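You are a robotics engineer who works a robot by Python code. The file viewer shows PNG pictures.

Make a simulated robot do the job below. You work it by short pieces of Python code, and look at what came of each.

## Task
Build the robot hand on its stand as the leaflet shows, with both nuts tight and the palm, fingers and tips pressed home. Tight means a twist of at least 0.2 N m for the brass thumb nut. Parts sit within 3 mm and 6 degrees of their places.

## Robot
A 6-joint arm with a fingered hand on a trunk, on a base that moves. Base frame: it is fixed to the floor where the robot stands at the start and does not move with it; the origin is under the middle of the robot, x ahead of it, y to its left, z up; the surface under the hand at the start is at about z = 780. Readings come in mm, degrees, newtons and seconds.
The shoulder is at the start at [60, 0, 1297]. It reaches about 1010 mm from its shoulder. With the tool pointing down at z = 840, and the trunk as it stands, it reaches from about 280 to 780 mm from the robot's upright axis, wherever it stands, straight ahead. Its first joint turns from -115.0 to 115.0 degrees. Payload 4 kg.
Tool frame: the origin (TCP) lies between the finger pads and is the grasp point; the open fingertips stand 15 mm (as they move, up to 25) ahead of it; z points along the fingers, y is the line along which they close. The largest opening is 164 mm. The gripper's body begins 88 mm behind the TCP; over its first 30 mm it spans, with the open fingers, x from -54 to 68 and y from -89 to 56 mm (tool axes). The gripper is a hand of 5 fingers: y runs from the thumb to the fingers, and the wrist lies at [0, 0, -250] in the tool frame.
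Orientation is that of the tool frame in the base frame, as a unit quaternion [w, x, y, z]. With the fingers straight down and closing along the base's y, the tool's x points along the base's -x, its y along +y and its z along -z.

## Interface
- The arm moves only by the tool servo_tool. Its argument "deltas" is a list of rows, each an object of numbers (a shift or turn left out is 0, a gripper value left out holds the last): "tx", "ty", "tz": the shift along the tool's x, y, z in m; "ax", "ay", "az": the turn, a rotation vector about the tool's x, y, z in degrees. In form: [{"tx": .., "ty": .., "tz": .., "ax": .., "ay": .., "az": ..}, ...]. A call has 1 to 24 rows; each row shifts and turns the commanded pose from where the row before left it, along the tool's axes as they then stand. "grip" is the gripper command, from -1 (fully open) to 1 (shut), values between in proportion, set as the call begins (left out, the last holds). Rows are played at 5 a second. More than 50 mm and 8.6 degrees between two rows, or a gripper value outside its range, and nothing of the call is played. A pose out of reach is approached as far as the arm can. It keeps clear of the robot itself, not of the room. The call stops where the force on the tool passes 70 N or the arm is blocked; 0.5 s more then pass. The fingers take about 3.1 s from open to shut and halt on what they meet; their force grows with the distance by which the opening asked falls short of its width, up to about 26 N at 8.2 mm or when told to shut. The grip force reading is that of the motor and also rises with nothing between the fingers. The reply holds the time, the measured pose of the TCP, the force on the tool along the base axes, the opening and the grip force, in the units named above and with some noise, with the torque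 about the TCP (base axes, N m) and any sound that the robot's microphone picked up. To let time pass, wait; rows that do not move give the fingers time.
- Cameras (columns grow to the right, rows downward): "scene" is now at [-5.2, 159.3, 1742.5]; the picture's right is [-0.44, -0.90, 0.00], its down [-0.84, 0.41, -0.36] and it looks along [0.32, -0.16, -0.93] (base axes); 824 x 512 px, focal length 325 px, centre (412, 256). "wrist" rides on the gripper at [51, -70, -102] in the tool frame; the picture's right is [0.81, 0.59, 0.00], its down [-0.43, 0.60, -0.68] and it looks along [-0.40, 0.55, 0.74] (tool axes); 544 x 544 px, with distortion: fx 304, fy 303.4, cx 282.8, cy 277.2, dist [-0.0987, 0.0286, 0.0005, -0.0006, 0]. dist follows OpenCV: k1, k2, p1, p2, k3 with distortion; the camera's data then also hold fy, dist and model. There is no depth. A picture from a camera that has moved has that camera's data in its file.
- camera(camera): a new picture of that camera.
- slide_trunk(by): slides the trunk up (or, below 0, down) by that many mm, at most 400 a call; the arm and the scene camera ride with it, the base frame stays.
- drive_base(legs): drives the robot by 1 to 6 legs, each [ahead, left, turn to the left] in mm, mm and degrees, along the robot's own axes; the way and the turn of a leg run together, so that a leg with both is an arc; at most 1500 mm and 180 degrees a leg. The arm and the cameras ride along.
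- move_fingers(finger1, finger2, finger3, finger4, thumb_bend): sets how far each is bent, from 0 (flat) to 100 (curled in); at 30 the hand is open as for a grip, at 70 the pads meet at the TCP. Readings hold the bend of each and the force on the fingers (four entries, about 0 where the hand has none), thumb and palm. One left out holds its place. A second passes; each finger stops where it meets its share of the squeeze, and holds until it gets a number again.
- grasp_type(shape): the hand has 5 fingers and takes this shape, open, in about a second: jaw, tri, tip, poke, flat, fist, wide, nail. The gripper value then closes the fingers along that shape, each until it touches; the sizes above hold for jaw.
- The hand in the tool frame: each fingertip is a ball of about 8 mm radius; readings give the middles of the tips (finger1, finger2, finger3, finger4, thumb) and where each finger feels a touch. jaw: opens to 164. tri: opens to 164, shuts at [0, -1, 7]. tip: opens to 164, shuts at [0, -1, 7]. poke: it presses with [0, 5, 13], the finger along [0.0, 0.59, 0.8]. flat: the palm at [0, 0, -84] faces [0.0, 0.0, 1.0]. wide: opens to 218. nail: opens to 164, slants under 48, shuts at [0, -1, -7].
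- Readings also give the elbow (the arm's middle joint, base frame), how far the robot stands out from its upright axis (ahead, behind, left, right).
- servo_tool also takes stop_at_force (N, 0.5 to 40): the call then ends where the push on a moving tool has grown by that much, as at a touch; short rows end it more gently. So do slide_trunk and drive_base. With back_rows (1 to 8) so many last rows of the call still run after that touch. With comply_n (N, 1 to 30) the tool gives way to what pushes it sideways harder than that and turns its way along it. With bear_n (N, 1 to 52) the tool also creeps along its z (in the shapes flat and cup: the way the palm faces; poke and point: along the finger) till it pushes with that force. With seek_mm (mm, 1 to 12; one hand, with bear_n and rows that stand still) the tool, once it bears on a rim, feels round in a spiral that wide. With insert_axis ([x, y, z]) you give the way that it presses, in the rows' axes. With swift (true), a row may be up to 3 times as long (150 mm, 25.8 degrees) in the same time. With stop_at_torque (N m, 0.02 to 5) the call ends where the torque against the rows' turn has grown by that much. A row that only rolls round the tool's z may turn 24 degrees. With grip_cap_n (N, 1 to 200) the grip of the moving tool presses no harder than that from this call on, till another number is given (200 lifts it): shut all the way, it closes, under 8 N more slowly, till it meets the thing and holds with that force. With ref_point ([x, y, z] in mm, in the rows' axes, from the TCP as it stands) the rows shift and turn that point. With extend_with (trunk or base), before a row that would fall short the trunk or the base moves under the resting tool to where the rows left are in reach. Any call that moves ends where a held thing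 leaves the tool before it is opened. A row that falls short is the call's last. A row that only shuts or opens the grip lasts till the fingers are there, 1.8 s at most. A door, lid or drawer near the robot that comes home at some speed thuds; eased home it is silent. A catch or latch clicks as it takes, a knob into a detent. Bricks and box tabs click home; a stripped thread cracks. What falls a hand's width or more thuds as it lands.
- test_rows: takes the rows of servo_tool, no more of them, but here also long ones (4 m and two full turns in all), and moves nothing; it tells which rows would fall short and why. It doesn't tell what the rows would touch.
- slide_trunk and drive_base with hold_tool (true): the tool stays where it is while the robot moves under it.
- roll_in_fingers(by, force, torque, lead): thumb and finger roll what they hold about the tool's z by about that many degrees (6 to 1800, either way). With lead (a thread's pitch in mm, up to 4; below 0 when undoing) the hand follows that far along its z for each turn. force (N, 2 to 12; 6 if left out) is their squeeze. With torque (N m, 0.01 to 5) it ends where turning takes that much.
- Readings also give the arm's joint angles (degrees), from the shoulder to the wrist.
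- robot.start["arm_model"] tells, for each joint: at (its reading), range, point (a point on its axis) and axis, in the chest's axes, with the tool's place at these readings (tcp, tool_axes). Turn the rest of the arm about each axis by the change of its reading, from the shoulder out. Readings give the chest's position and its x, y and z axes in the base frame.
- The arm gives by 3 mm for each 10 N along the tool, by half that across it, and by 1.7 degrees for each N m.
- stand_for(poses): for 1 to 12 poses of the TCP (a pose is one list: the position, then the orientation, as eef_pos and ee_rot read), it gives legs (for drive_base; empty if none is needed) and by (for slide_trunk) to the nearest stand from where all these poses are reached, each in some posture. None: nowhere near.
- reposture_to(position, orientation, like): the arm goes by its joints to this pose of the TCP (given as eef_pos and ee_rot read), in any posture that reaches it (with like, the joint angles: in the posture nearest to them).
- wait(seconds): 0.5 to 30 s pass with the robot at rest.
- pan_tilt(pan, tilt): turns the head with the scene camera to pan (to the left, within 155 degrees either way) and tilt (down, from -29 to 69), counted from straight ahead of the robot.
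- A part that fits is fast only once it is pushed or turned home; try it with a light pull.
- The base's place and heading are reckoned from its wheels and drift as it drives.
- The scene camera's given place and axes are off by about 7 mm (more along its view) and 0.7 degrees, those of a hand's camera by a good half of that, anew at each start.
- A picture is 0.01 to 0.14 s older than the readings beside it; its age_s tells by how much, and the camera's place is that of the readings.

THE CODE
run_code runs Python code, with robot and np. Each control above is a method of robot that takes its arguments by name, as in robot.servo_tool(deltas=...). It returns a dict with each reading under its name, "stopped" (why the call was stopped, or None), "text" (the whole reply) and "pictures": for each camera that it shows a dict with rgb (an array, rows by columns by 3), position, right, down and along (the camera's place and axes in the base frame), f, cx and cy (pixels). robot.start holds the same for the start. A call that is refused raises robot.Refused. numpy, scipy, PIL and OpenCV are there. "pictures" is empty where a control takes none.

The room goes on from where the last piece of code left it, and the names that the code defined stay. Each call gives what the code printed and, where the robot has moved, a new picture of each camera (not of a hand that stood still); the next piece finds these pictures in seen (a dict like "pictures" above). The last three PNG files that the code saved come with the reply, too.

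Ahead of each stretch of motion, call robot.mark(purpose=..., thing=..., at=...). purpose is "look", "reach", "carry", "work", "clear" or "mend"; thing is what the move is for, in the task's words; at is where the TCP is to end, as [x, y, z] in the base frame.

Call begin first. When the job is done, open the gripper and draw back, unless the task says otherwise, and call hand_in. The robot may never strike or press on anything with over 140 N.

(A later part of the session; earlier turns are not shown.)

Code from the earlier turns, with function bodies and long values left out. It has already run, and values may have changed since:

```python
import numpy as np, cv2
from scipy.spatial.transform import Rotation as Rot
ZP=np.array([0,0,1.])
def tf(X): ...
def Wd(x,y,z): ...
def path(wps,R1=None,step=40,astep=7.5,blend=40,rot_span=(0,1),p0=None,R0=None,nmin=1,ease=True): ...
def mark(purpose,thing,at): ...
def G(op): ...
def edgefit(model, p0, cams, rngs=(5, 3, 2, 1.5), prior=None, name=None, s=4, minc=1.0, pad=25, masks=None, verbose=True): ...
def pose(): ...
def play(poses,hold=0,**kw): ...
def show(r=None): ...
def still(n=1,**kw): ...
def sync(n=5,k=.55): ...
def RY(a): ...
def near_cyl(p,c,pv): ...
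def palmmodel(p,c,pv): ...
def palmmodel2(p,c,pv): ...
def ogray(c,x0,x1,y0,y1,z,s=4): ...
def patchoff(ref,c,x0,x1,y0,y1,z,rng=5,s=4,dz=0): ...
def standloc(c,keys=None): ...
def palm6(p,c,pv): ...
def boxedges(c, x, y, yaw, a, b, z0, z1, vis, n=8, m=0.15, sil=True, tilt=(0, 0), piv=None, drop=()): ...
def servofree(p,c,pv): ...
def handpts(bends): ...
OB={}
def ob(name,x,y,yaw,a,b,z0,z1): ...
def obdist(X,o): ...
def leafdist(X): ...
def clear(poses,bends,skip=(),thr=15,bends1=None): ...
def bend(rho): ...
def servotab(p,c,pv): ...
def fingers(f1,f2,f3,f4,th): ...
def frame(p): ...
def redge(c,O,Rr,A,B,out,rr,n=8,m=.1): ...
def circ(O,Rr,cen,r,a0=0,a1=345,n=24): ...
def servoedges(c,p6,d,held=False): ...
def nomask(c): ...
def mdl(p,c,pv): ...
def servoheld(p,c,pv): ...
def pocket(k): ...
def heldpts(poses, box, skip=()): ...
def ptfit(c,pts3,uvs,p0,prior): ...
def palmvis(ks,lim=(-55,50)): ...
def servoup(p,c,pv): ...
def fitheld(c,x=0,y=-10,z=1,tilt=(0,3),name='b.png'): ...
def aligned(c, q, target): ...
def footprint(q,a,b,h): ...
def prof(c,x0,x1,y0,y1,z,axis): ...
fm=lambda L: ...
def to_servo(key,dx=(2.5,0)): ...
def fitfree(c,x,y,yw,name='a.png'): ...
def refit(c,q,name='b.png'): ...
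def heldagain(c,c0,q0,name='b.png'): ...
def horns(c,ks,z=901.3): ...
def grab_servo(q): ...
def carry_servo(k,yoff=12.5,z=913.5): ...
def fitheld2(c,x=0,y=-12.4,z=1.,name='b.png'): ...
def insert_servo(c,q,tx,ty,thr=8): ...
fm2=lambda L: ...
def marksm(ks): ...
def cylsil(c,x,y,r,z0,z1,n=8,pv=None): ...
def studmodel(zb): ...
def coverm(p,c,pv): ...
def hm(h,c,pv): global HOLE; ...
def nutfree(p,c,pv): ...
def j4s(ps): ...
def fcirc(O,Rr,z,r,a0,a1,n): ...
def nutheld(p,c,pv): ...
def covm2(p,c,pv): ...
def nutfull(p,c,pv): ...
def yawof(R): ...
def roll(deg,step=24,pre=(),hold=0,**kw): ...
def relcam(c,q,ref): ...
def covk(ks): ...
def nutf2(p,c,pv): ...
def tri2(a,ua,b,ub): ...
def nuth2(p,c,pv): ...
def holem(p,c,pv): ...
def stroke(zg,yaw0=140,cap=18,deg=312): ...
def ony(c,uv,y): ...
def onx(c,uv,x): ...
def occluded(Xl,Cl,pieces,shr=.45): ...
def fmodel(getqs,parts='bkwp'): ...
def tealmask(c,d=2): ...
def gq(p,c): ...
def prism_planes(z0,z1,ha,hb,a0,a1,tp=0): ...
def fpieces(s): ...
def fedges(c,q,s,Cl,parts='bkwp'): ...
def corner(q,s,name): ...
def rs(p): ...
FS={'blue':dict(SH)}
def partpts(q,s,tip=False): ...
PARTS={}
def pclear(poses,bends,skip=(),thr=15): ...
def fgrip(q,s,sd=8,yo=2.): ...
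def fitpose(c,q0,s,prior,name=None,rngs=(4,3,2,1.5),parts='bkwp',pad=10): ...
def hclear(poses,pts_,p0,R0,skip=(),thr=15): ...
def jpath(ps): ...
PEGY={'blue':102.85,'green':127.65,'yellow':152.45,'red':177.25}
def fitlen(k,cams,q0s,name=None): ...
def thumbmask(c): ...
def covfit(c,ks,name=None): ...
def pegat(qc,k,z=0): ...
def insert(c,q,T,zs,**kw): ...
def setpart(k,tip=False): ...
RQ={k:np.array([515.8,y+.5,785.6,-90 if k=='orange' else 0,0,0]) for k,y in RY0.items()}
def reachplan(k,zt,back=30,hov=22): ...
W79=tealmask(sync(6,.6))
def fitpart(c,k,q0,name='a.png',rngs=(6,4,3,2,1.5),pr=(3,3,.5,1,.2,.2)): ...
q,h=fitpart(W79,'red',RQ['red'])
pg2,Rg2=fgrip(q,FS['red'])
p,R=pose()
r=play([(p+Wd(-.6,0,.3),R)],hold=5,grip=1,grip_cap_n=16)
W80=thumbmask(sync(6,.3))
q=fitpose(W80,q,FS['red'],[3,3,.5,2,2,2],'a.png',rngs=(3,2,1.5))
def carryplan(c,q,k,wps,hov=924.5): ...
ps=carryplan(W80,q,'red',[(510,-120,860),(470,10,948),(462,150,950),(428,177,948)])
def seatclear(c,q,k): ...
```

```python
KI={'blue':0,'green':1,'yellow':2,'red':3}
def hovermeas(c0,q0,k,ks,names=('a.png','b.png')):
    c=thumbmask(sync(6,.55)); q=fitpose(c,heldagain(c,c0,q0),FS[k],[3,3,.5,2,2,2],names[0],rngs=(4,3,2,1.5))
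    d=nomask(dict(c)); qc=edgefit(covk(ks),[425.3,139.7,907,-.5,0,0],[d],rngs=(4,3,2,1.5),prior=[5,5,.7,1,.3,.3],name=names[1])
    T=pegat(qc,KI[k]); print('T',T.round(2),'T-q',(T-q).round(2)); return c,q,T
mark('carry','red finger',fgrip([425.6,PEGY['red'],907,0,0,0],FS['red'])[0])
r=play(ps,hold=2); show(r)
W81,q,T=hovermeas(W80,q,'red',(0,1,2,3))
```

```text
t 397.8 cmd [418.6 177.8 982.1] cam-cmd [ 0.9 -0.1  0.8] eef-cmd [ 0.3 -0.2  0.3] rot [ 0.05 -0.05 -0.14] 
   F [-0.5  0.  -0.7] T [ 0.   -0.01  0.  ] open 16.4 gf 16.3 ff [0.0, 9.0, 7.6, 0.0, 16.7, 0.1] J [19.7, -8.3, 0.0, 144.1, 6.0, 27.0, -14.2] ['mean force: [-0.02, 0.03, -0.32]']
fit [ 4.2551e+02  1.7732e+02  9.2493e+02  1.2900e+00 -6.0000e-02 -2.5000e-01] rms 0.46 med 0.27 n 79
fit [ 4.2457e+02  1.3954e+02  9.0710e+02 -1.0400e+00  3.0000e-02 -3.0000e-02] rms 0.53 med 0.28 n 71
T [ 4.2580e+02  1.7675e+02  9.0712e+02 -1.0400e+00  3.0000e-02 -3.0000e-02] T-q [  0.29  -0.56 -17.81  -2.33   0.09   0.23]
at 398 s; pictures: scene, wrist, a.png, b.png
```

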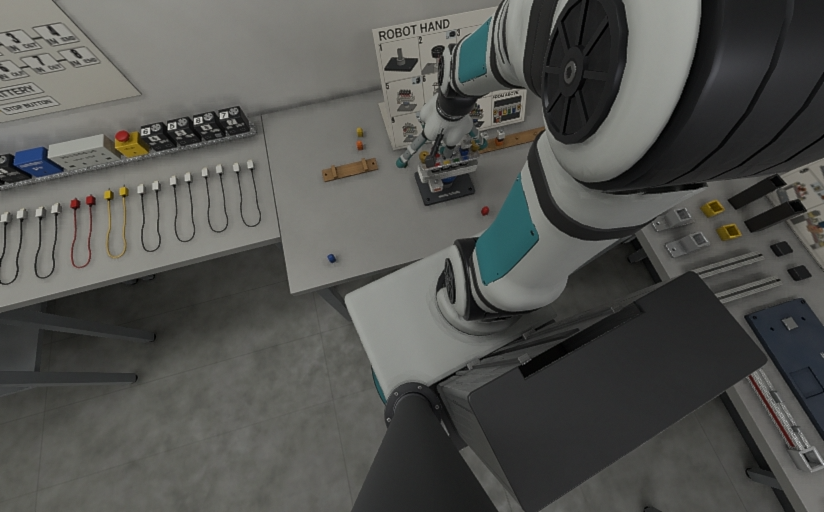

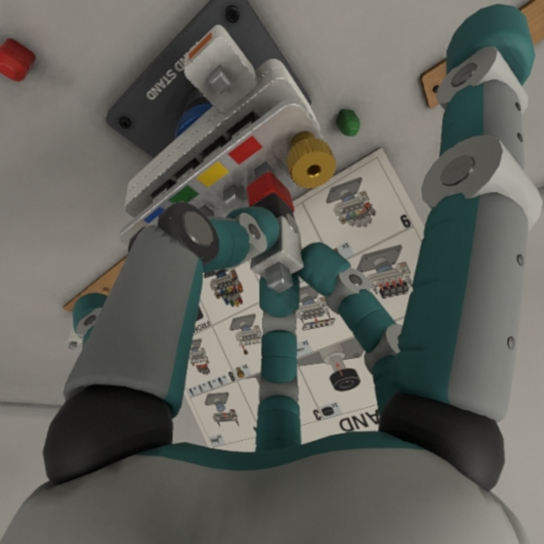

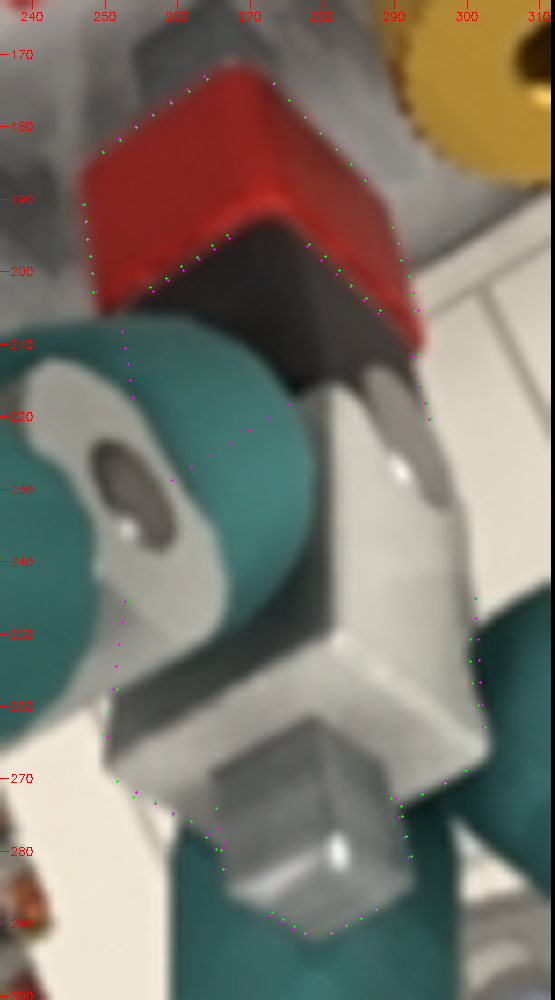

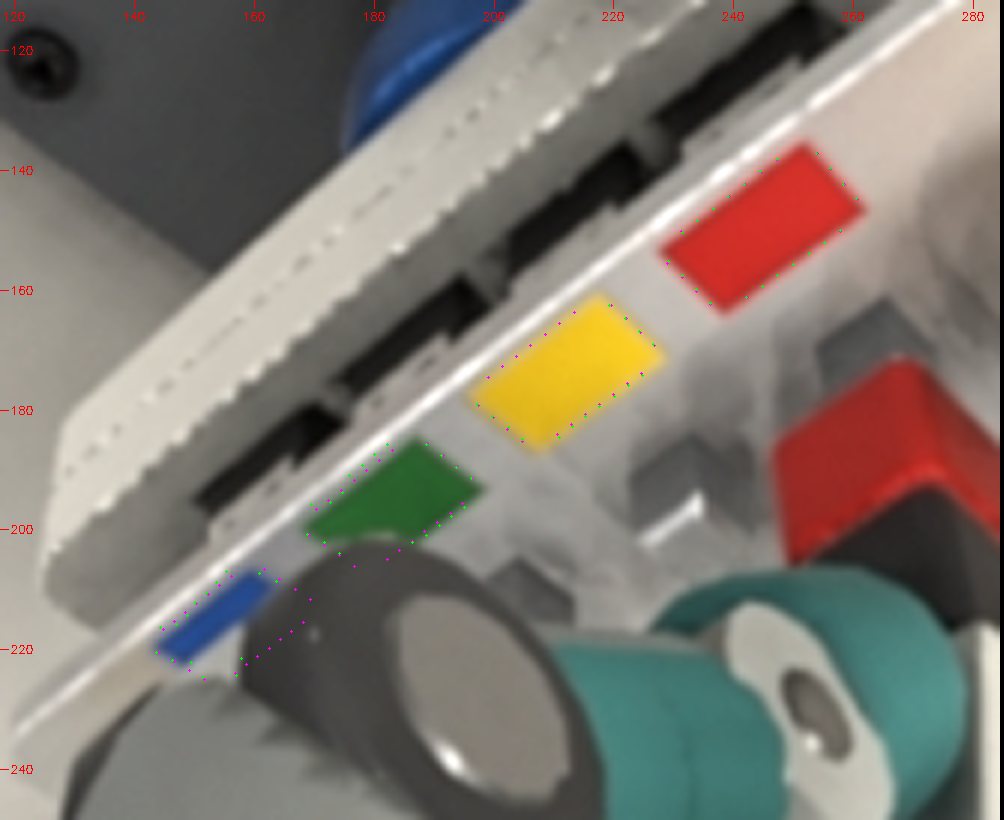

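```python
qc=edgefit(covk((2,3)),[425.1,139.7,907,-.5,0,0],[nomask(dict(W81))],rngs=(3,2,1.5),prior=[5,5,.4,.4,.2,.2])
T=pegat(qc,3); print(T.round(2),(T-q).round(2))
T2=T.copy(); T2[:2]+=[-.35,.2]; T2[3]=0.0; T2[4:]=0
r=insert(W81,q,T2,(14.5,12,10,8,6,4,2.5,1,-.5,-2,-3.5,-5),stop_at_force=8)
W82=thumbmask(sync(6,.3))
q1=fitpose(W82,heldagain(W82,W81,q),FS['red'],[3,3,.7,2,2,2],'a.png',rngs=(3,2,1.5))
qc1=edgefit(covk((2,3)),qc,[nomask(dict(W82))],rngs=(3,2,1.5),prior=[5,5,.4,.4,.2,.2]); print((pegat(qc1,3)-q1).round(2))
```

```text
fit [ 4.2499e+02  1.3968e+02  9.0699e+02 -4.8000e-01  0.0000e+00 -0.0000e+00] rms 0.11 med 0.08 n 39
[ 4.2585e+02  1.7690e+02  9.0699e+02 -4.8000e-01  0.0000e+00 -0.0000e+00] [  0.34  -0.41 -17.94  -1.77   0.06   0.25]
t 400.7 cmd [419.1 177.6 965. ] cam-cmd [1.4 0.7 0.7] eef-cmd [ 0.6  0.3 -0.7] rot [ 0.13 -0.1   0.12] 
   F [0.9 2.1 3.1] T [ 0.06 -0.03 -0.01] open 16.5 gf 15.9 ff [0.1, 10.3, 9.0, 0.0, 17.7, 0.0] J [19.3, -5.7, 0.0, 144.6, 5.4, 24.2, -12.1] ['heard: snap', "stopped in row 12: the force on the tool changed by as much as was asked; the commanded pose now lies on the row's line, as far along as the tool got"]
  height over seat 0.5 meas 0.5 [[10.2, 11.5, 5.8], [-9.6, 11.9, 5.9]] [0.1, -14.4, 5.4]
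fit [ 4.2531e+02  1.7727e+02  9.0776e+02 -4.5000e-01  1.3000e-01  3.7000e-01] rms 0.41 med 0.28 n 79
fit [ 4.2542e+02  1.3917e+02  9.0698e+02 -5.0000e-01  0.0000e+00 -0.0000e+00] rms 0.13 med 0.01 n 37
[ 0.99 -0.88 -0.78 -0.05 -0.13 -0.38]
at 401 s; pictures: scene, wrist, a.png
```

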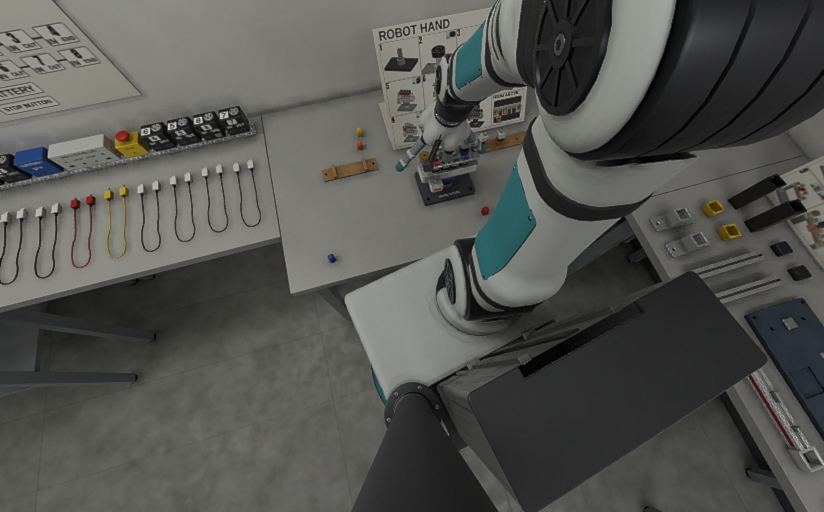

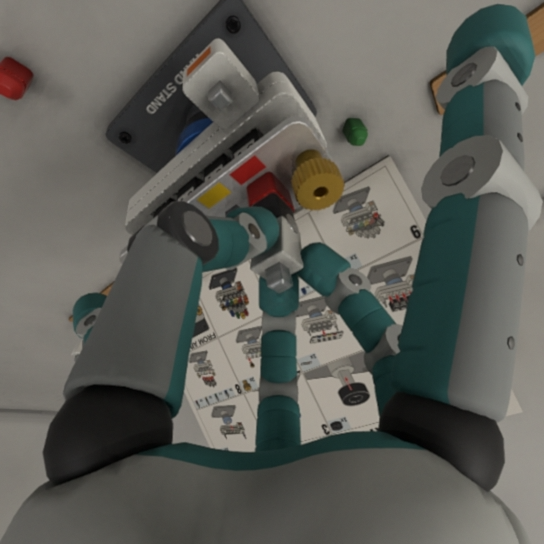

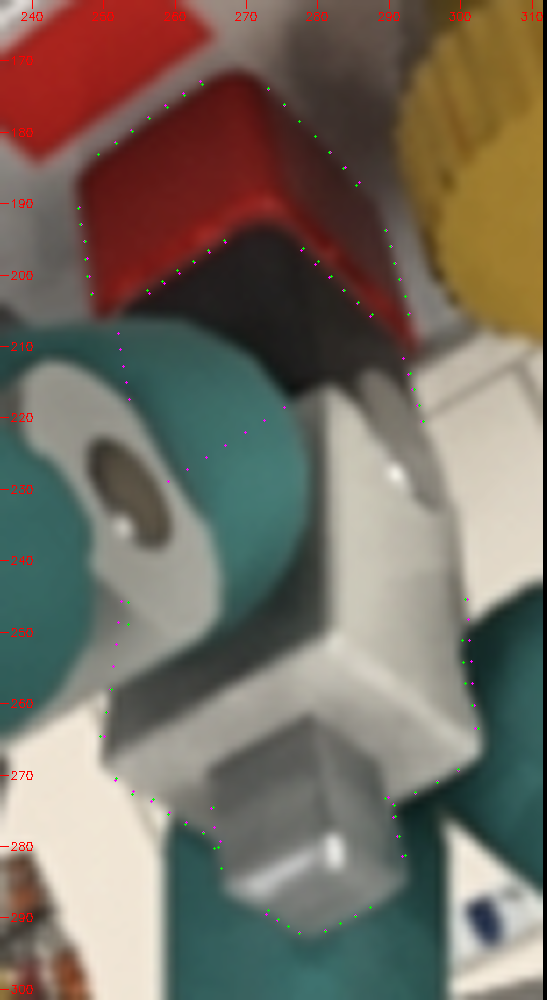

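```python
setpart('red'); OB.pop('peg3',None)
print({k:OB[k] for k in('plate','palm','cover','tblock','tpeg','s0')})
def fgrip(q,s,sd=8,yo=2.,flip=False,frac=1.):
    O,Rr=frame(q); th=np.arctan2(s['d']+s['e'],s['Hw']-s['Hk']); up=Rr@np.array([-np.sin(th),0,np.cos(th)])
    mid=O+Rr@np.array([-s['d'],0,s['Hw']])-up*sd; th*=frac
    up=Rr@np.array([-np.sin(th),0,np.cos(th)]); bk=Rr@np.array([np.cos(th),0,np.sin(th)])*(-1 if flip else 1)
    return mid+up*6.5+bk*yo,np.stack([np.cross(bk,-up),bk,-up],1)
for k in('green','orange'):
  for flip in(False,True):
    for frac in(1,.6,.3,0):
        pg,Rg=fgrip(RQ[k],FS[k],flip=flip,frac=frac); ps=[(pg-Rg[:,2]*40,Rg),(pg+ZP*40,Rg),(pg,Rg)]
        o={}
        for b in([0,60,60,0,60],[28,66,66,28,66]):
            for d in(pclear(ps,b,skip=(k,),thr=25),clear(ps,b,thr=25)):
                for kk,v in d.items():
                    if kk not in o or v[0]<o[kk][0]: o[kk]=v[:2]
        print(k,flip,frac,o)
```

```text
{'plate': (425.3, 139.7, 0, 110, 150, 780, 790), 'palm': (np.float64(425.0), np.float64(140.4), 0, 50, 151, 849, 876), 'cover': (425.3, 140, 0, 50, 151, 901, 906.5), 'tblock': (np.float64(385.0), np.float64(182.4), 0, 30, 29, 849, 875), 'tpeg': (384.5, 183.5, 0, 9, 9, 872, 886), 's0': (np.float64(425.0), np.float64(103.275), 0, 33, 20, 876, 899)}
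green False 1 {'orange': (21.5, 'f3.2'), 'm_blue': (12.3, 'f1.1'), 'palm': (4.9, 'f1.2'), 's0': (8.0, 'f1.1'), 's1': (11.8, 'f1.2'), 'cover': (-1.8, 'f1.1'), 'nut2': (-10.4, 'cam'), 'rings': (12.4, 'f1.2')}
green False 0.6 {'orange': (20.8, 'f3.2'), 'm_blue': (21.0, 'f1.1'), 'palm': (12.5, 'f1.2'), 's0': (15.7, 'f1.2'), 's1': (17.0, 'f1.2'), 'cover': (6.6, 'f1.1'), 'nut2': (-5.6, 'cam'), 'rings': (13.5, 'f1.2')}
green False 0.3 {'orange': (20.3, 'f3.2'), 'm_blue': (21.7, 'cam'), 'palm': (15.6, 'f1.2'), 's0': (20.6, 'f1.2'), 's1': (21.4, 'f1.2'), 'cover': (12.2, 'f1.2'), 'rings': (14.9, 'f1.2'), 'nut2': (0.2, 'cam')}
green False 0 {'orange': (19.9, 'f3.2'), 'm_blue': (24.3, 'cam'), 'palm': (16.9, 'f1.2'), 'cover': (17.0, 'f1.2'), 'rings': (16.9, 'f1.2'), 'nut2': (6.2, 'cam')}
green True 1 {'cover': (14.1, 'f3.0'), 'nut2': (11.9, 'f3.0'), 'palm': (14.5, 'f3.0'), 'orange': (22.4, 'f1.2')}
green True 0.6 {'cover': (14.1, 'f3.0'), 'nut2': (12.5, 'f3.0'), 'palm': (14.7, 'f3.0'), 'orange': (21.5, 'f1.2')}
green True 0.3 {'cover': (14.5, 'f3.0'), 'nut2': (15.0, 'f3.0'), 'palm': (15.9, 'f3.0'), 'orange': (20.9, 'f1.2')}
green True 0 {'cover': (15.1, 'f3.0'), 'nut2': (19.1, 'f3.0'), 'palm': (18.4, 'f3.0'), 'orange': (20.3, 'f1.2')}
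orange False 1 {'green': (-11.9, 'f5.1'), 'leaflet': (-10.7, 'f1.2'), 'rackb': (24.3, 'f5.2')}
orange False 0.6 {'green': (-10.9, 'f5.1'), 'leaflet': (-10.3, 'f1.2')}
orange False 0.3 {'green': (-9.2, 'f5.1'), 'leaflet': (-10.0, 'f1.2')}
orange False 0 {'green': (-5.2, 'f5.1'), 'leaflet': (-10.0, 'f1.2')}
orange True 1 {'green': (-3.9, 'f2.1'), 'leaflet': (-9.3, 'f4.2'), 'rackb': (24.8, 'f2.2')}
orange True 0.6 {'green': (-2.3, 'f2.1'), 'leaflet': (-9.7, 'f4.2')}
orange True 0.3 {'green': (-0.3, 'f2.1'), 'leaflet': (-9.7, 'f4.2')}
orange True 0 {'green': (2.3, 'f2.1'), 'leaflet': (-10.0, 'f4.2')}
at 401 s; pictures: none, as the robot has not moved
```

```python
fgrip0=fgrip
def fgrip(q,s,sd=8,yo=2.,flip=False,frac=1.,rl=0):
    p,R=fgrip0(q,s,sd,yo,flip,frac); mid=p+R[:,2]*6.5; R=R@Rot.from_rotvec([0,np.radians(rl),0]).as_matrix(); return mid-R[:,2]*6.5,R
def allclear(ps,skip=(),thr=25,B=([0,60,60,0,60],[15,66,66,15,66],[28,66,66,28,66])):
    o={}
    for b in B:
        for d in(pclear(ps,b,skip=skip,thr=thr),clear(ps,b,skip=skip,thr=thr)):
            for kk,v in d.items():
                if kk not in o or v[0]<o[kk][0]: o[kk]=v[:2]
    return dict(sorted(o.items(),key=lambda x:x[1][0]))
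for rl in(12,16,20,24):
  for frac in(1,.7):
    pg,Rg=fgrip(RQ['green'],FS['green'],frac=frac,rl=rl); ps=[(pg-Rg[:,2]*40,Rg),(pg,Rg),(pg+ZP*20,Rg)]
    pt,Rt=fgrip([425.6,PEGY['green'],906,0,0,0],FS['green'],frac=frac,rl=rl); pt_=[(pt+ZP*25,Rt),(pt,Rt),(pt-Rt[:,2]*30,Rt)]
    print(rl,frac,tf(-Rg[:,2]).round(2),allclear(ps,('green',),20),'\n     ',allclear(pt_,thr=20),jpath([ps[1],pt_[0],pt_[1]]))
```

```text
12 1 [-0.28 -0.21  0.94] {'cover': (-4.6, 'f1.2'), 'palm': (4.1, 'f1.2'), 'nut2': (4.7, 'f1.1'), 's0': (5.8, 'f1.2'), 'm_blue': (9.9, 'f1.2'), 'orange': (15.2, 'f4.2'), 's1': (16.0, 'f1.2'), 'rings': (16.4, 'f1.2')} 
      {'m_blue': (4.8, 'f3.2'), 'nut2': (15.5, 'f4.2')} [[46, 34, 114, 39, 32, -70], [37, -3, 138, 29, 39, -50], [37, 1, 139, 32, 35, -54]]
12 0.7 [-0.2  -0.21  0.96] {'cover': (2.0, 'f1.2'), 'palm': (9.0, 'f1.2'), 's0': (12.8, 'f1.2'), 'nut2': (13.4, 'f1.1'), 'm_blue': (16.1, 'f1.2'), 'orange': (17.0, 'f4.2'), 's1': (19.5, 'f1.2')} 
      {'m_blue': (4.2, 'f3.2'), 'nut2': (17.0, 'f4.2')} [[44, 35, 110, 29, 35, -59], [35, -1, 134, 23, 43, -43], [35, 3, 136, 25, 39, -45]]
16 1 [-0.28 -0.28  0.92] {'cover': (-3.5, 'f1.2'), 'nut2': (4.1, 'f1.1'), 'palm': (4.8, 'f1.2'), 's0': (6.2, 'f1.2'), 'm_blue': (8.8, 'f1.2'), 'orange': (13.0, 'f4.2'), 'rackb': (15.4, 'f4.2'), 's1': (18.0, 'f1.2')} 
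      {'m_blue': (4.7, 'f3.2'), 'nut2': (13.2, 'f4.2')} [[47, 36, 112, 40, 37, -73], [39, -1, 137, 33, 43, -56], [39, 2, 138, 36, 39, -59]]
16 0.7 [-0.19 -0.28  0.94] {'cover': (2.6, 'f1.2'), 'palm': (8.4, 'f1.2'), 's0': (12.1, 'f1.2'), 'nut2': (12.5, 'f1.1'), 'orange': (14.9, 'f4.2'), 'm_blue': (15.2, 'f1.2'), 'rackb': (17.7, 'f4.2')} 
      {'m_blue': (4.0, 'f3.2'), 'nut2': (14.7, 'f4.2')} [[46, 37, 108, 32, 40, -63], [38, 1, 133, 28, 46, -48], [38, 4, 134, 30, 43, -51]]
20 1 [-0.27 -0.34  0.9 ] {'cover': (-4.6, 'f1.2'), 'nut2': (3.2, 'f1.1'), 'palm': (4.2, 'f1.2'), 's0': (6.3, 'f1.2'), 'm_blue': (9.4, 'f1.2'), 'rackb': (9.6, 'f4.2'), 'orange': (10.4, 'f4.2'), 's1': (19.0, 'f1.2')} 
      {'m_blue': (4.6, 'f3.2'), 'nut2': (10.8, 'f4.2'), 'cover': (17.4, 'f4.2')} [[49, 37, 109, 41, 41, -75], [42, 1, 135, 36, 47, -60], [42, 5, 136, 39, 43, -64]]
20 0.7 [-0.19 -0.34  0.92] {'cover': (2.1, 'f1.2'), 'palm': (9.4, 'f1.2'), 'nut2': (11.7, 'f1.2'), 'rackb': (11.9, 'f4.2'), 's0': (12.8, 'f1.2'), 'orange': (12.9, 'f4.2'), 'm_blue': (15.6, 'f1.2')} 
      {'m_blue': (4.0, 'f3.2'), 'nut2': (12.5, 'f4.2'), 'cover': (18.6, 'f4.2')} [[47, 38, 106, 34, 44, -65], [40, 3, 132, 31, 50, -53], [40, 6, 133, 33, 46, -56]]
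24 1 [-0.26 -0.41  0.88] {'cover': (-3.4, 'f1.2'), 'nut2': (2.5, 'f1.2'), 'rackb': (4.0, 'f4.2'), 's0': (6.6, 'f1.2'), 'palm': (6.6, 'f1.2'), 'orange': (7.5, 'f4.2'), 'm_blue': (11.6, 'f1.2')} 
      {'m_blue': (4.5, 'f3.2'), 'nut2': (8.0, 'f4.2'), 'cover': (12.2, 'f4.2')} [[50, 39, 107, 42, 46, -76], [44, 4, 134, 39, 50, -64], [44, 7, 134, 41, 47, -68]]
24 0.7 [-0.18 -0.41  0.89] {'cover': (2.7, 'f1.2'), 'rackb': (6.3, 'f4.2'), 'orange': (10.4, 'f4.2'), 'nut2': (10.8, 'f1.2'), 's0': (12.4, 'f1.2'), 'palm': (12.6, 'f1.2'), 'm_blue': (17.3, 'f1.2')} 
      {'m_blue': (3.9, 'f3.2'), 'nut2': (10.1, 'f4.2'), 'cover': (13.1, 'f4.2')} [[49, 40, 103, 35, 49, -67], [42, 5, 131, 34, 53, -57], [42, 8, 131, 35, 50, -60]]
at 401 s; pictures: none, as the robot has not moved
```

```python
for flip,rl,frac,sd in[(False,10,.45,7),(False,10,.3,7),(False,14,.3,7),(False,8,.15,7),(True,0,1,7),(True,0,.7,6.5),(True,8,.7,6.5),(True,-8,.7,6.5)]:
    pg,Rg=fgrip(RQ['green'],FS['green'],sd=sd,frac=frac,rl=rl,flip=flip); ps=[(pg-Rg[:,2]*40,Rg),(pg,Rg),(pg+ZP*20,Rg)]
    pt,Rt=fgrip([425.6,PEGY['green'],906,0,0,0],FS['green'],sd=sd,frac=frac,rl=rl,flip=flip); pt_=[(pt+ZP*25,Rt),(pt,Rt),(pt-Rt[:,2]*30,Rt)]
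    print(flip,rl,frac,tf(-Rg[:,2]).round(2),allclear(ps,('green',),17),'\n     ',allclear(pt_,thr=17))
```

```text
False 10 0.45 [-0.13 -0.17  0.98] {'cover': (7.4, 'f1.2'), 'palm': (12.3, 'f1.2')} 
      {'m_blue': (4.0, 'f3.2')}
False 10 0.3 [-0.09 -0.17  0.98] {'cover': (10.9, 'f1.2'), 'palm': (13.7, 'f1.2')} 
      {'m_blue': (3.7, 'f3.2')}
False 14 0.3 [-0.08 -0.24  0.97] {'cover': (10.5, 'f1.2'), 'palm': (13.5, 'f1.2')} 
      {'m_blue': (3.5, 'f3.2')}
False 8 0.15 [-0.04 -0.14  0.99] {'cover': (13.7, 'f1.2'), 'palm': (15.3, 'f1.2')} 
      {'m_blue': (3.4, 'f3.2')}
True 0 1 [-0.29  0.    0.96] {'nut2': (11.9, 'f3.0'), 'cover': (14.1, 'f3.0'), 'palm': (14.5, 'f3.0')} 
      {'m_blue': (-0.8, 'f2.2')}
True 0 0.7 [-0.2   0.    0.98] {'nut2': (12.1, 'f3.0'), 'cover': (14.1, 'f3.0'), 'palm': (14.6, 'f3.0')} 
      {'m_blue': (0.1, 'f2.2')}
True 8 0.7 [-0.2   0.14  0.97] {'nut2': (0.5, 'f3.0'), 'cover': (3.1, 'f3.0'), 'palm': (8.0, 'f3.0')} 
      {'m_blue': (0.9, 'f2.2'), 'nut1': (16.0, 'f4.2')}
True -8 0.7 [-0.2  -0.14  0.97] {} 
      {'m_blue': (-0.5, 'f2.2')}
at 401 s; pictures: none, as the robot has not moved
```

```python
GP={'green':dict(sd=7,frac=.35,rl=10)}
p,R=pose(); pg,Rg=fgrip(RQ['green'],FS['green'],**GP['green']); a=p-R[:,2]*30+ZP*5; ta=tf(a); b=pg-Rg[:,2]*50+Wd(6,0,0); tb=tf(b)
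ps=path([a,Wd(440,140,1015),Wd(505,10,990),b,pg],Rg,step=42,blend=35,rot_span=(.15,.6))
cl=allclear([pose()]+ps,B=([0,60,60,0,60],),thr=20); print(len(ps),cl,jpath(ps))
if min(v[0] for v in cl.values())>6:
    mark('clear','red finger',a); r=still(2,grip=G(38))
    mark('reach','green finger',pg); r=play(ps,hold=1); show(r)
    W83=tealmask(sync(6,.6)); q,h=fitpart(W83,'green',RQ['green'])
    pg2,Rg2=fgrip(q,FS['green'],**GP['green']); print(tf(pg2-pose()[0]),h)
```

```text
11 {'green': (6.4, 'f5.2'), 'm_red': (8.6, 'f5.2'), 'palm': (13.2, 'f1.2'), 'cover': (13.3, 'f1.2'), 'orange': (19.5, 'f3.2'), 'nut2': (19.7, 'cam')} [[19, -8, 145, 5, 26, -11], [21, -10, 142, 5, 31, -14], [27, -5, 136, 10, 36, -23], [32, 2, 129, 13, 40, -30], [36, 9, 121, 14, 45, -35], [40, 16, 113, 15, 51, -39], [42, 22, 108, 15, 51, -41], [42, 27, 107, 16, 47, -43], [43, 31, 107, 17, 44, -45], [42, 35, 107, 18, 40, -46], [42, 36, 107, 19, 39, -47]]
t 402.6 cmd [419.4 177.8 965. ] cam-cmd [ 0.1 -0.7  0.5] eef-cmd [-0.3 -1.1  0. ] rot [ 0.09 -0.03  0.05] 
   F [ 0.6  0.  -0.1] T [0.04 0.03 0.01] open 39.0 gf 0.1 ff [0.0, 0.0, 0.0, 0.0, 0.1, 0.1] J [19.5, -5.6, 0.0, 144.7, 5.5, 24.2, -12.4] ['mean force: [0.26, 0.58, 1.15]']
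t 405.6 cmd [511.1  -1.1 847.5] cam-cmd [ 0.5 -0.7 -1.8] eef-cmd [ 0.7 -0.5 -0.9] rot [0.12 0.02 0.09] 
   F [ 0.6 -0.4 -0.2] T [0.04 0.01 0.03] open 39.0 gf 0.1 ff [0.0, 0.1, 0.0, 0.1, 0.0, 0.0] J [42.3, 35.8, 0.0, 107.3, 18.6, 38.8, -47.1] []
fit [ 5.152e+02  1.200e+00  7.858e+02  4.600e-01  1.000e-02 -1.000e-02
  3.435e+01  6.245e+01] rms 0.42 med 0.31 n 67
[-0.97381737  1.50669019  0.99883749] [34.34763471 62.44596367]
at 406 s; pictures: scene, wrist, a.png
```

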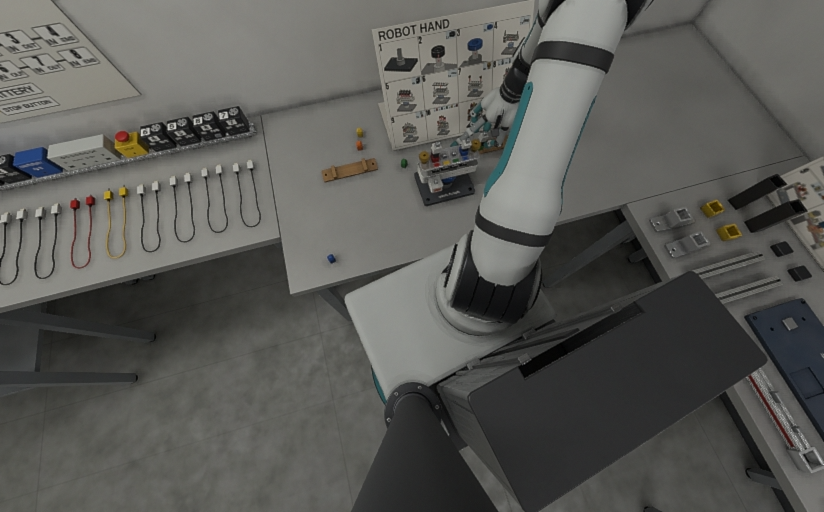

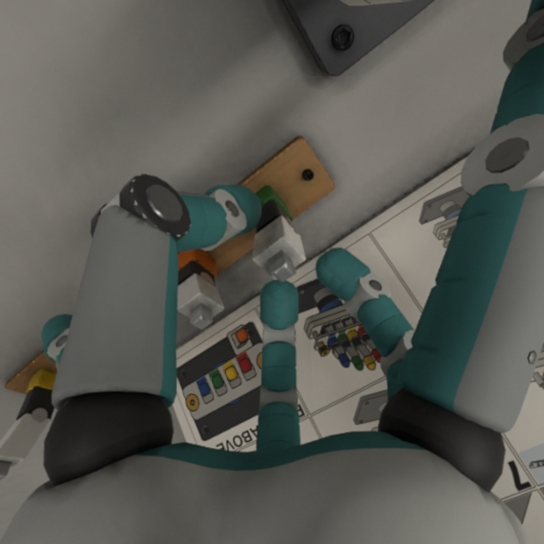

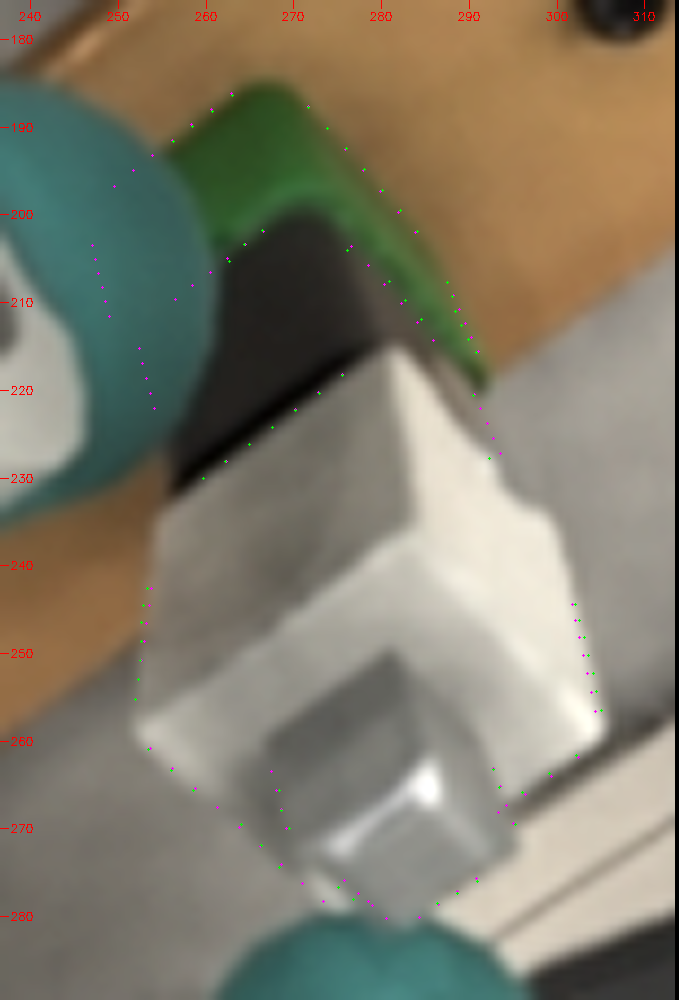

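```python
FS['green'].update(Hk=34.35,Hw=62.45)
p,R=pose()
r=play([(p+Wd(-.4,1.4,1.1),R)],hold=5,grip=1,grip_cap_n=16); show(r); print(r['bend'],r['fingertips'])
W84=thumbmask(sync(6,.3))
q=fitpose(W84,q,FS['green'],[3,3,.5,2,2,2],'a.png',rngs=(4,3,2,1.5))
PARTS.pop('green')
ps=carryplan(W84,q,'green',[(514,2,900),(490,60,950),(462,127,946),(427,127.6,942)])
seatclear(W84,q,'green')
```

```text
t 407.3 cmd [ 5.111e+02 -1.000e-01  8.478e+02] cam-cmd [ 0.  -0.   1.2] eef-cmd [ 1.  -0.6  1.1] rot [-0.08  0.02 -0.07] 
   F [0.6 1.  0.7] T [-0.01 -0.04 -0.02] open 16.4 gf 16.4 ff [0.0, 8.7, 7.2, 0.0, 14.4, 0.0] J [42.3, 35.5, 0.0, 107.6, 18.7, 38.8, -47.1] ['mean force: [0.57, 0.17, 0.51]']
[12.0, 68.0, 67.0, 13.0, 65.0] [[104.9, -33.8, -3.6], [7.2, 11.1, 5.9], [-7.8, 11.9, 5.7], [-105.9, -33.5, -4.1], [-0.2, -16.7, 6.0]]
fit [ 5.1482e+02  9.7000e-01  7.8575e+02  9.6000e-01 -5.0000e-02  2.8000e-01] rms 0.44 med 0.23 n 66
12
{'m_blue': (6.3, [436.0, 125.0, 1003.0]), 'peg1': (7.5, [422.0, 126.0, 987.0]), 'peg2': (14.1, [422.0, 126.0, 987.0])}
{}
{}
[[31, 5, 125, 15, 50, -31], [32, 1, 130, 15, 48, -32], [32, 2, 131, 16, 46, -33]]
0 {'m_blue': (3.9, 'f3.2', [422.0, 127.0, 967.0])} {}
15 {'m_blue': (3.9, 'f3.2', [422.0, 127.0, 967.0])} {}
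28 {'m_blue': (3.9, 'f3.2', [422.0, 127.0, 967.0])} {}
open {'m_blue': (11.0, 'f3.2', [422.0, 127.0, 967.0])} {}
at 407 s; pictures: scene, wrist, a.png
```

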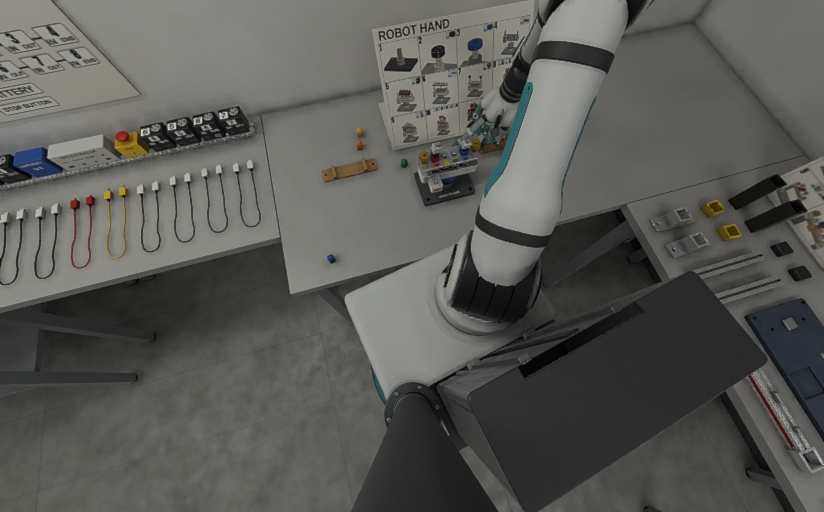

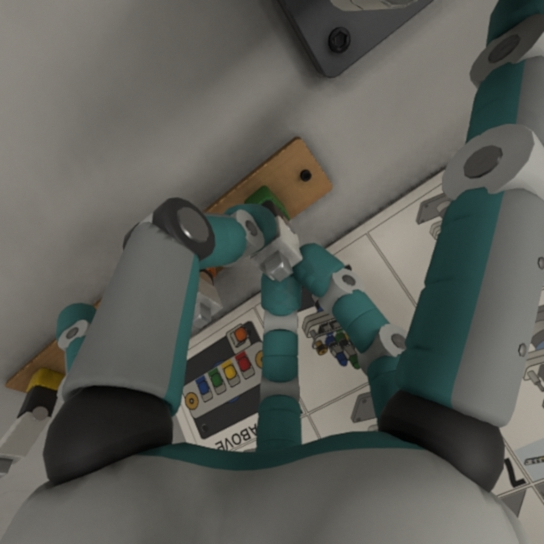

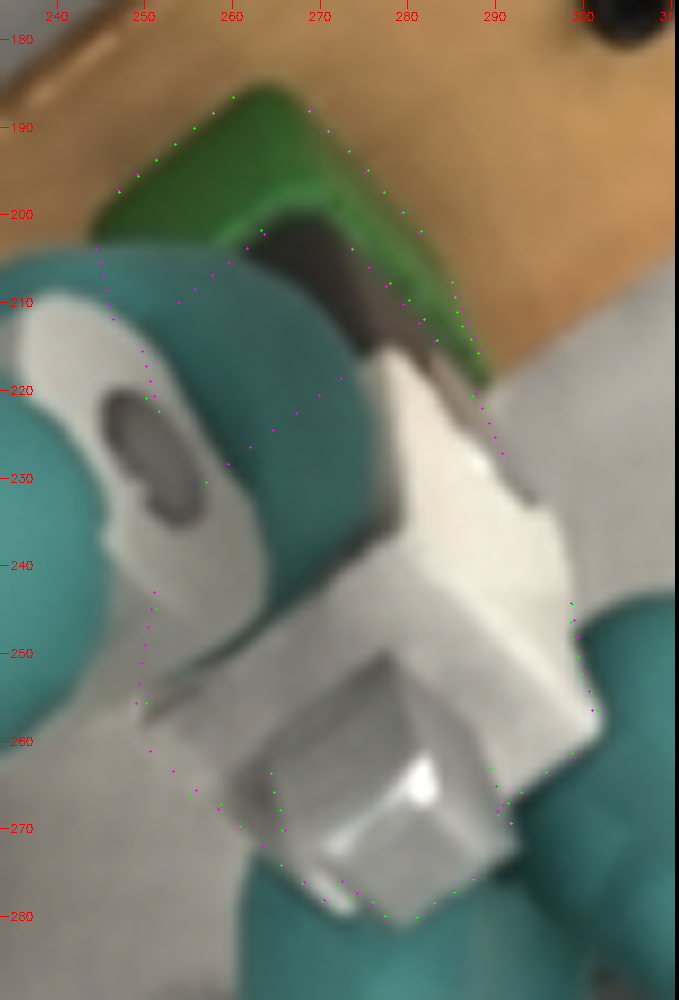

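```python
ps=carryplan(W84,q,'green',[(514,2,900),(495,70,950),(465,138,946),(427,130.5,942)],hov=925)
mark('carry','green finger',fgrip([425.6,PEGY['green'],907,0,0,0],FS['green'],**GP['green'])[0])
r=play(ps,hold=2); show(r)
W85,q,T=hovermeas(W84,q,'green',(1,2,3))
```

```text
12
{'m_blue': (8.3, [422.0, 126.0, 987.0]), 'peg1': (7.9, [422.0, 126.0, 987.0]), 'peg2': (14.3, [422.0, 126.0, 987.0])}
{}
{}
[[30, 5, 125, 15, 50, -30], [32, 1, 130, 15, 48, -32], [32, 2, 131, 16, 46, -33]]
t 410.8 cmd [422.  126.5 987.4] cam-cmd [-2.   0.4  1.4] eef-cmd [-1.2 -0.5  0.7] rot [ 0.12  0.04 -0.06] 
   F [ 0.4  0.3 -1. ] T [-0.    0.01  0.01] open 16.2 gf 16.2 ff [0.0, 9.5, 7.5, 0.0, 16.8, 0.0] J [32.9, 1.9, 0.0, 131.0, 15.9, 46.7, -33.7] ['mean force: [-0.18, -0.18, -0.36]']
fit [ 4.2245e+02  1.2649e+02  9.2552e+02  4.7000e-01 -1.0900e+00  2.3500e+00] rms 0.51 med 0.25 n 64
fit [ 4.2516e+02  1.4003e+02  9.0701e+02 -5.8000e-01 -0.0000e+00 -0.0000e+00] rms 0.09 med 0.01 n 66
T [ 4.2558e+02  1.2762e+02  9.0701e+02 -5.8000e-01 -0.0000e+00 -0.0000e+00] T-q [  3.13   1.13 -18.5   -1.05   1.08  -2.35]
at 411 s; pictures: scene, wrist, a.png, b.png
```

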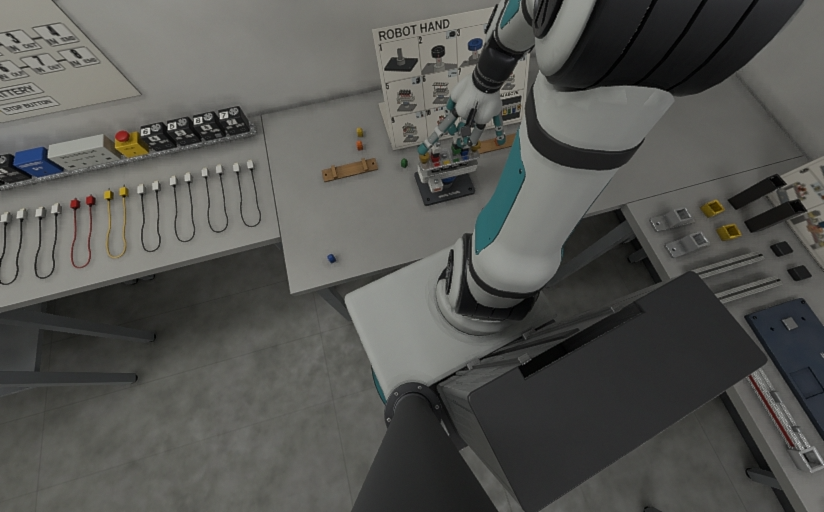

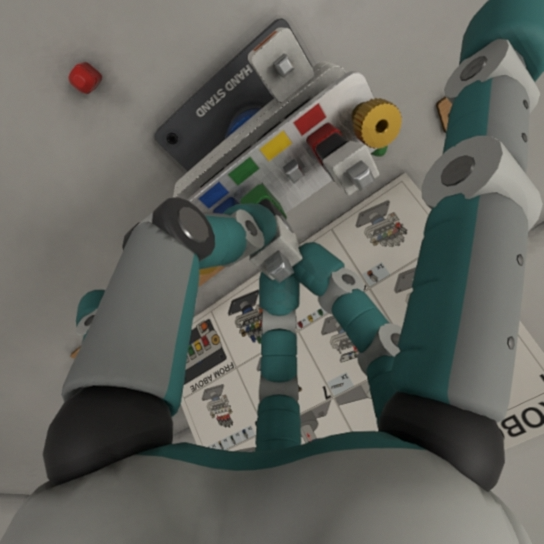

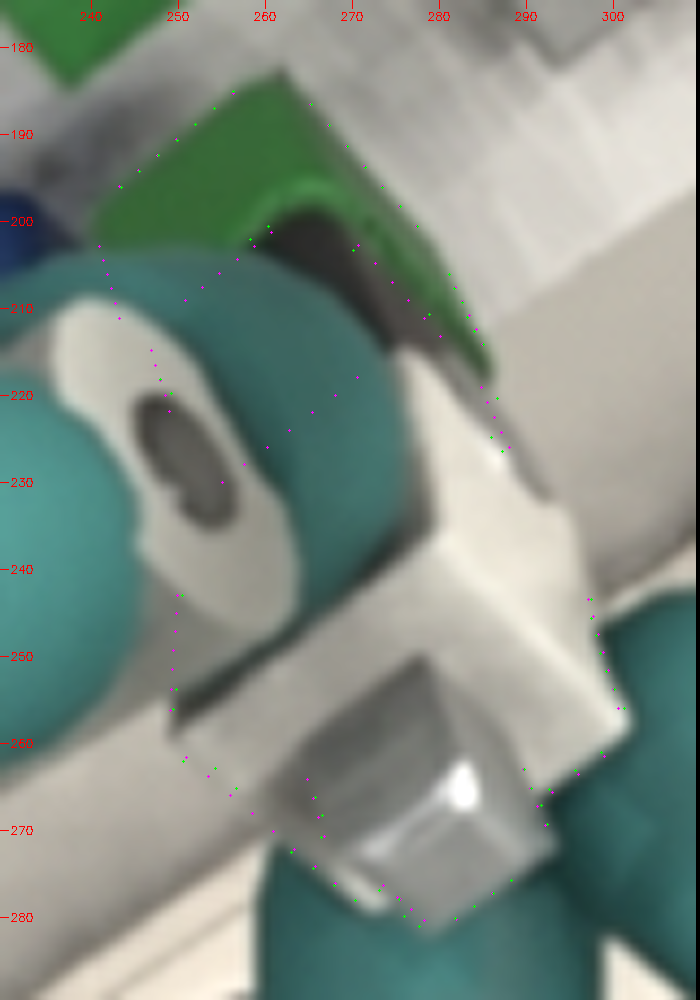

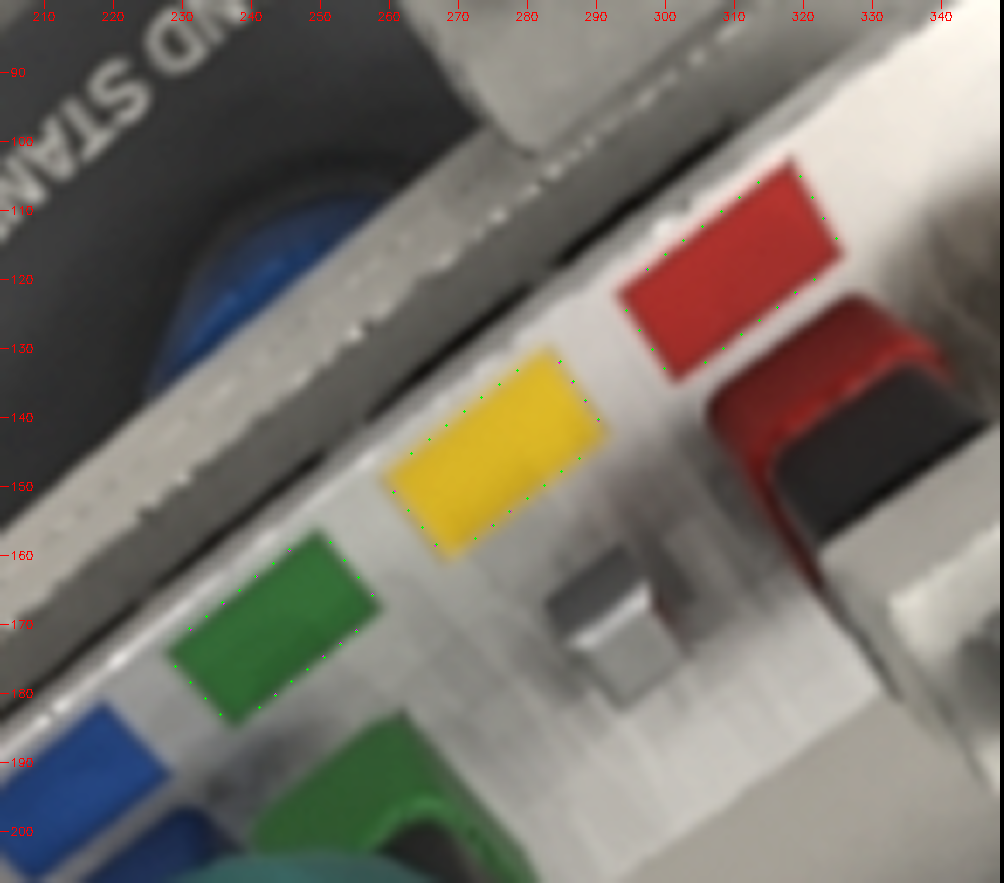

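```python
T2=T.copy(); T2[:2]+=[-.3,.45]; T2[3]=-.2; T2[4:]=0
r=insert(W85,q,T2,(17,14.5,12,10,8,6,4,2.5,1,-.5,-2,-3.5,-5),stop_at_force=8)
W86=thumbmask(sync(6,.3))
q1=fitpose(W86,heldagain(W86,W85,q),FS['green'],[3,3,.7,2,2,2],'a.png',rngs=(3,2,1.5))
qc1=edgefit(covk((1,2,3)),[425.2,140,907,-.5,0,0],[nomask(dict(W86))],rngs=(3,2,1.5),prior=[5,5,.4,.4,.2,.2]); print((pegat(qc1,1)-q1).round(2))
```

```text
t 413.8 cmd [421.4 126.9 971.4] cam-cmd [-0.4  0.4  0.1] eef-cmd [-0.4 -0.2 -0.1] rot [-0.08 -0.03  0.1 ] 
   F [-1.4  1.1  2.3] T [ 0.   -0.02  0.03] open 16.2 gf 16.2 ff [0.0, 9.9, 8.1, 0.0, 18.6, 0.0] J [34.0, 3.0, 0.0, 133.3, 20.1, 42.2, -38.2] ['heard: snap', "stopped in row 12: the force on the tool changed by as much as was asked; the commanded pose now lies on the row's line, as far along as the tool got"]
  height over seat 2.1 meas 2.1 [[8.4, 11.8, 5.9], [-9.2, 11.6, 6.0]] [0.0, -16.8, 5.6]
fit [4.2462e+02 1.2842e+02 9.0904e+02 2.5000e-01 3.1000e-01 4.1000e-01] rms 0.48 med 0.27 n 64
fit [ 4.2539e+02  1.4025e+02  9.0738e+02 -4.7000e-01 -0.0000e+00  0.0000e+00] rms 0.15 med 0.1 n 66
[ 1.22 -0.58 -1.66 -0.72 -0.31 -0.4 ]
at 414 s; pictures: scene, wrist, a.png
```

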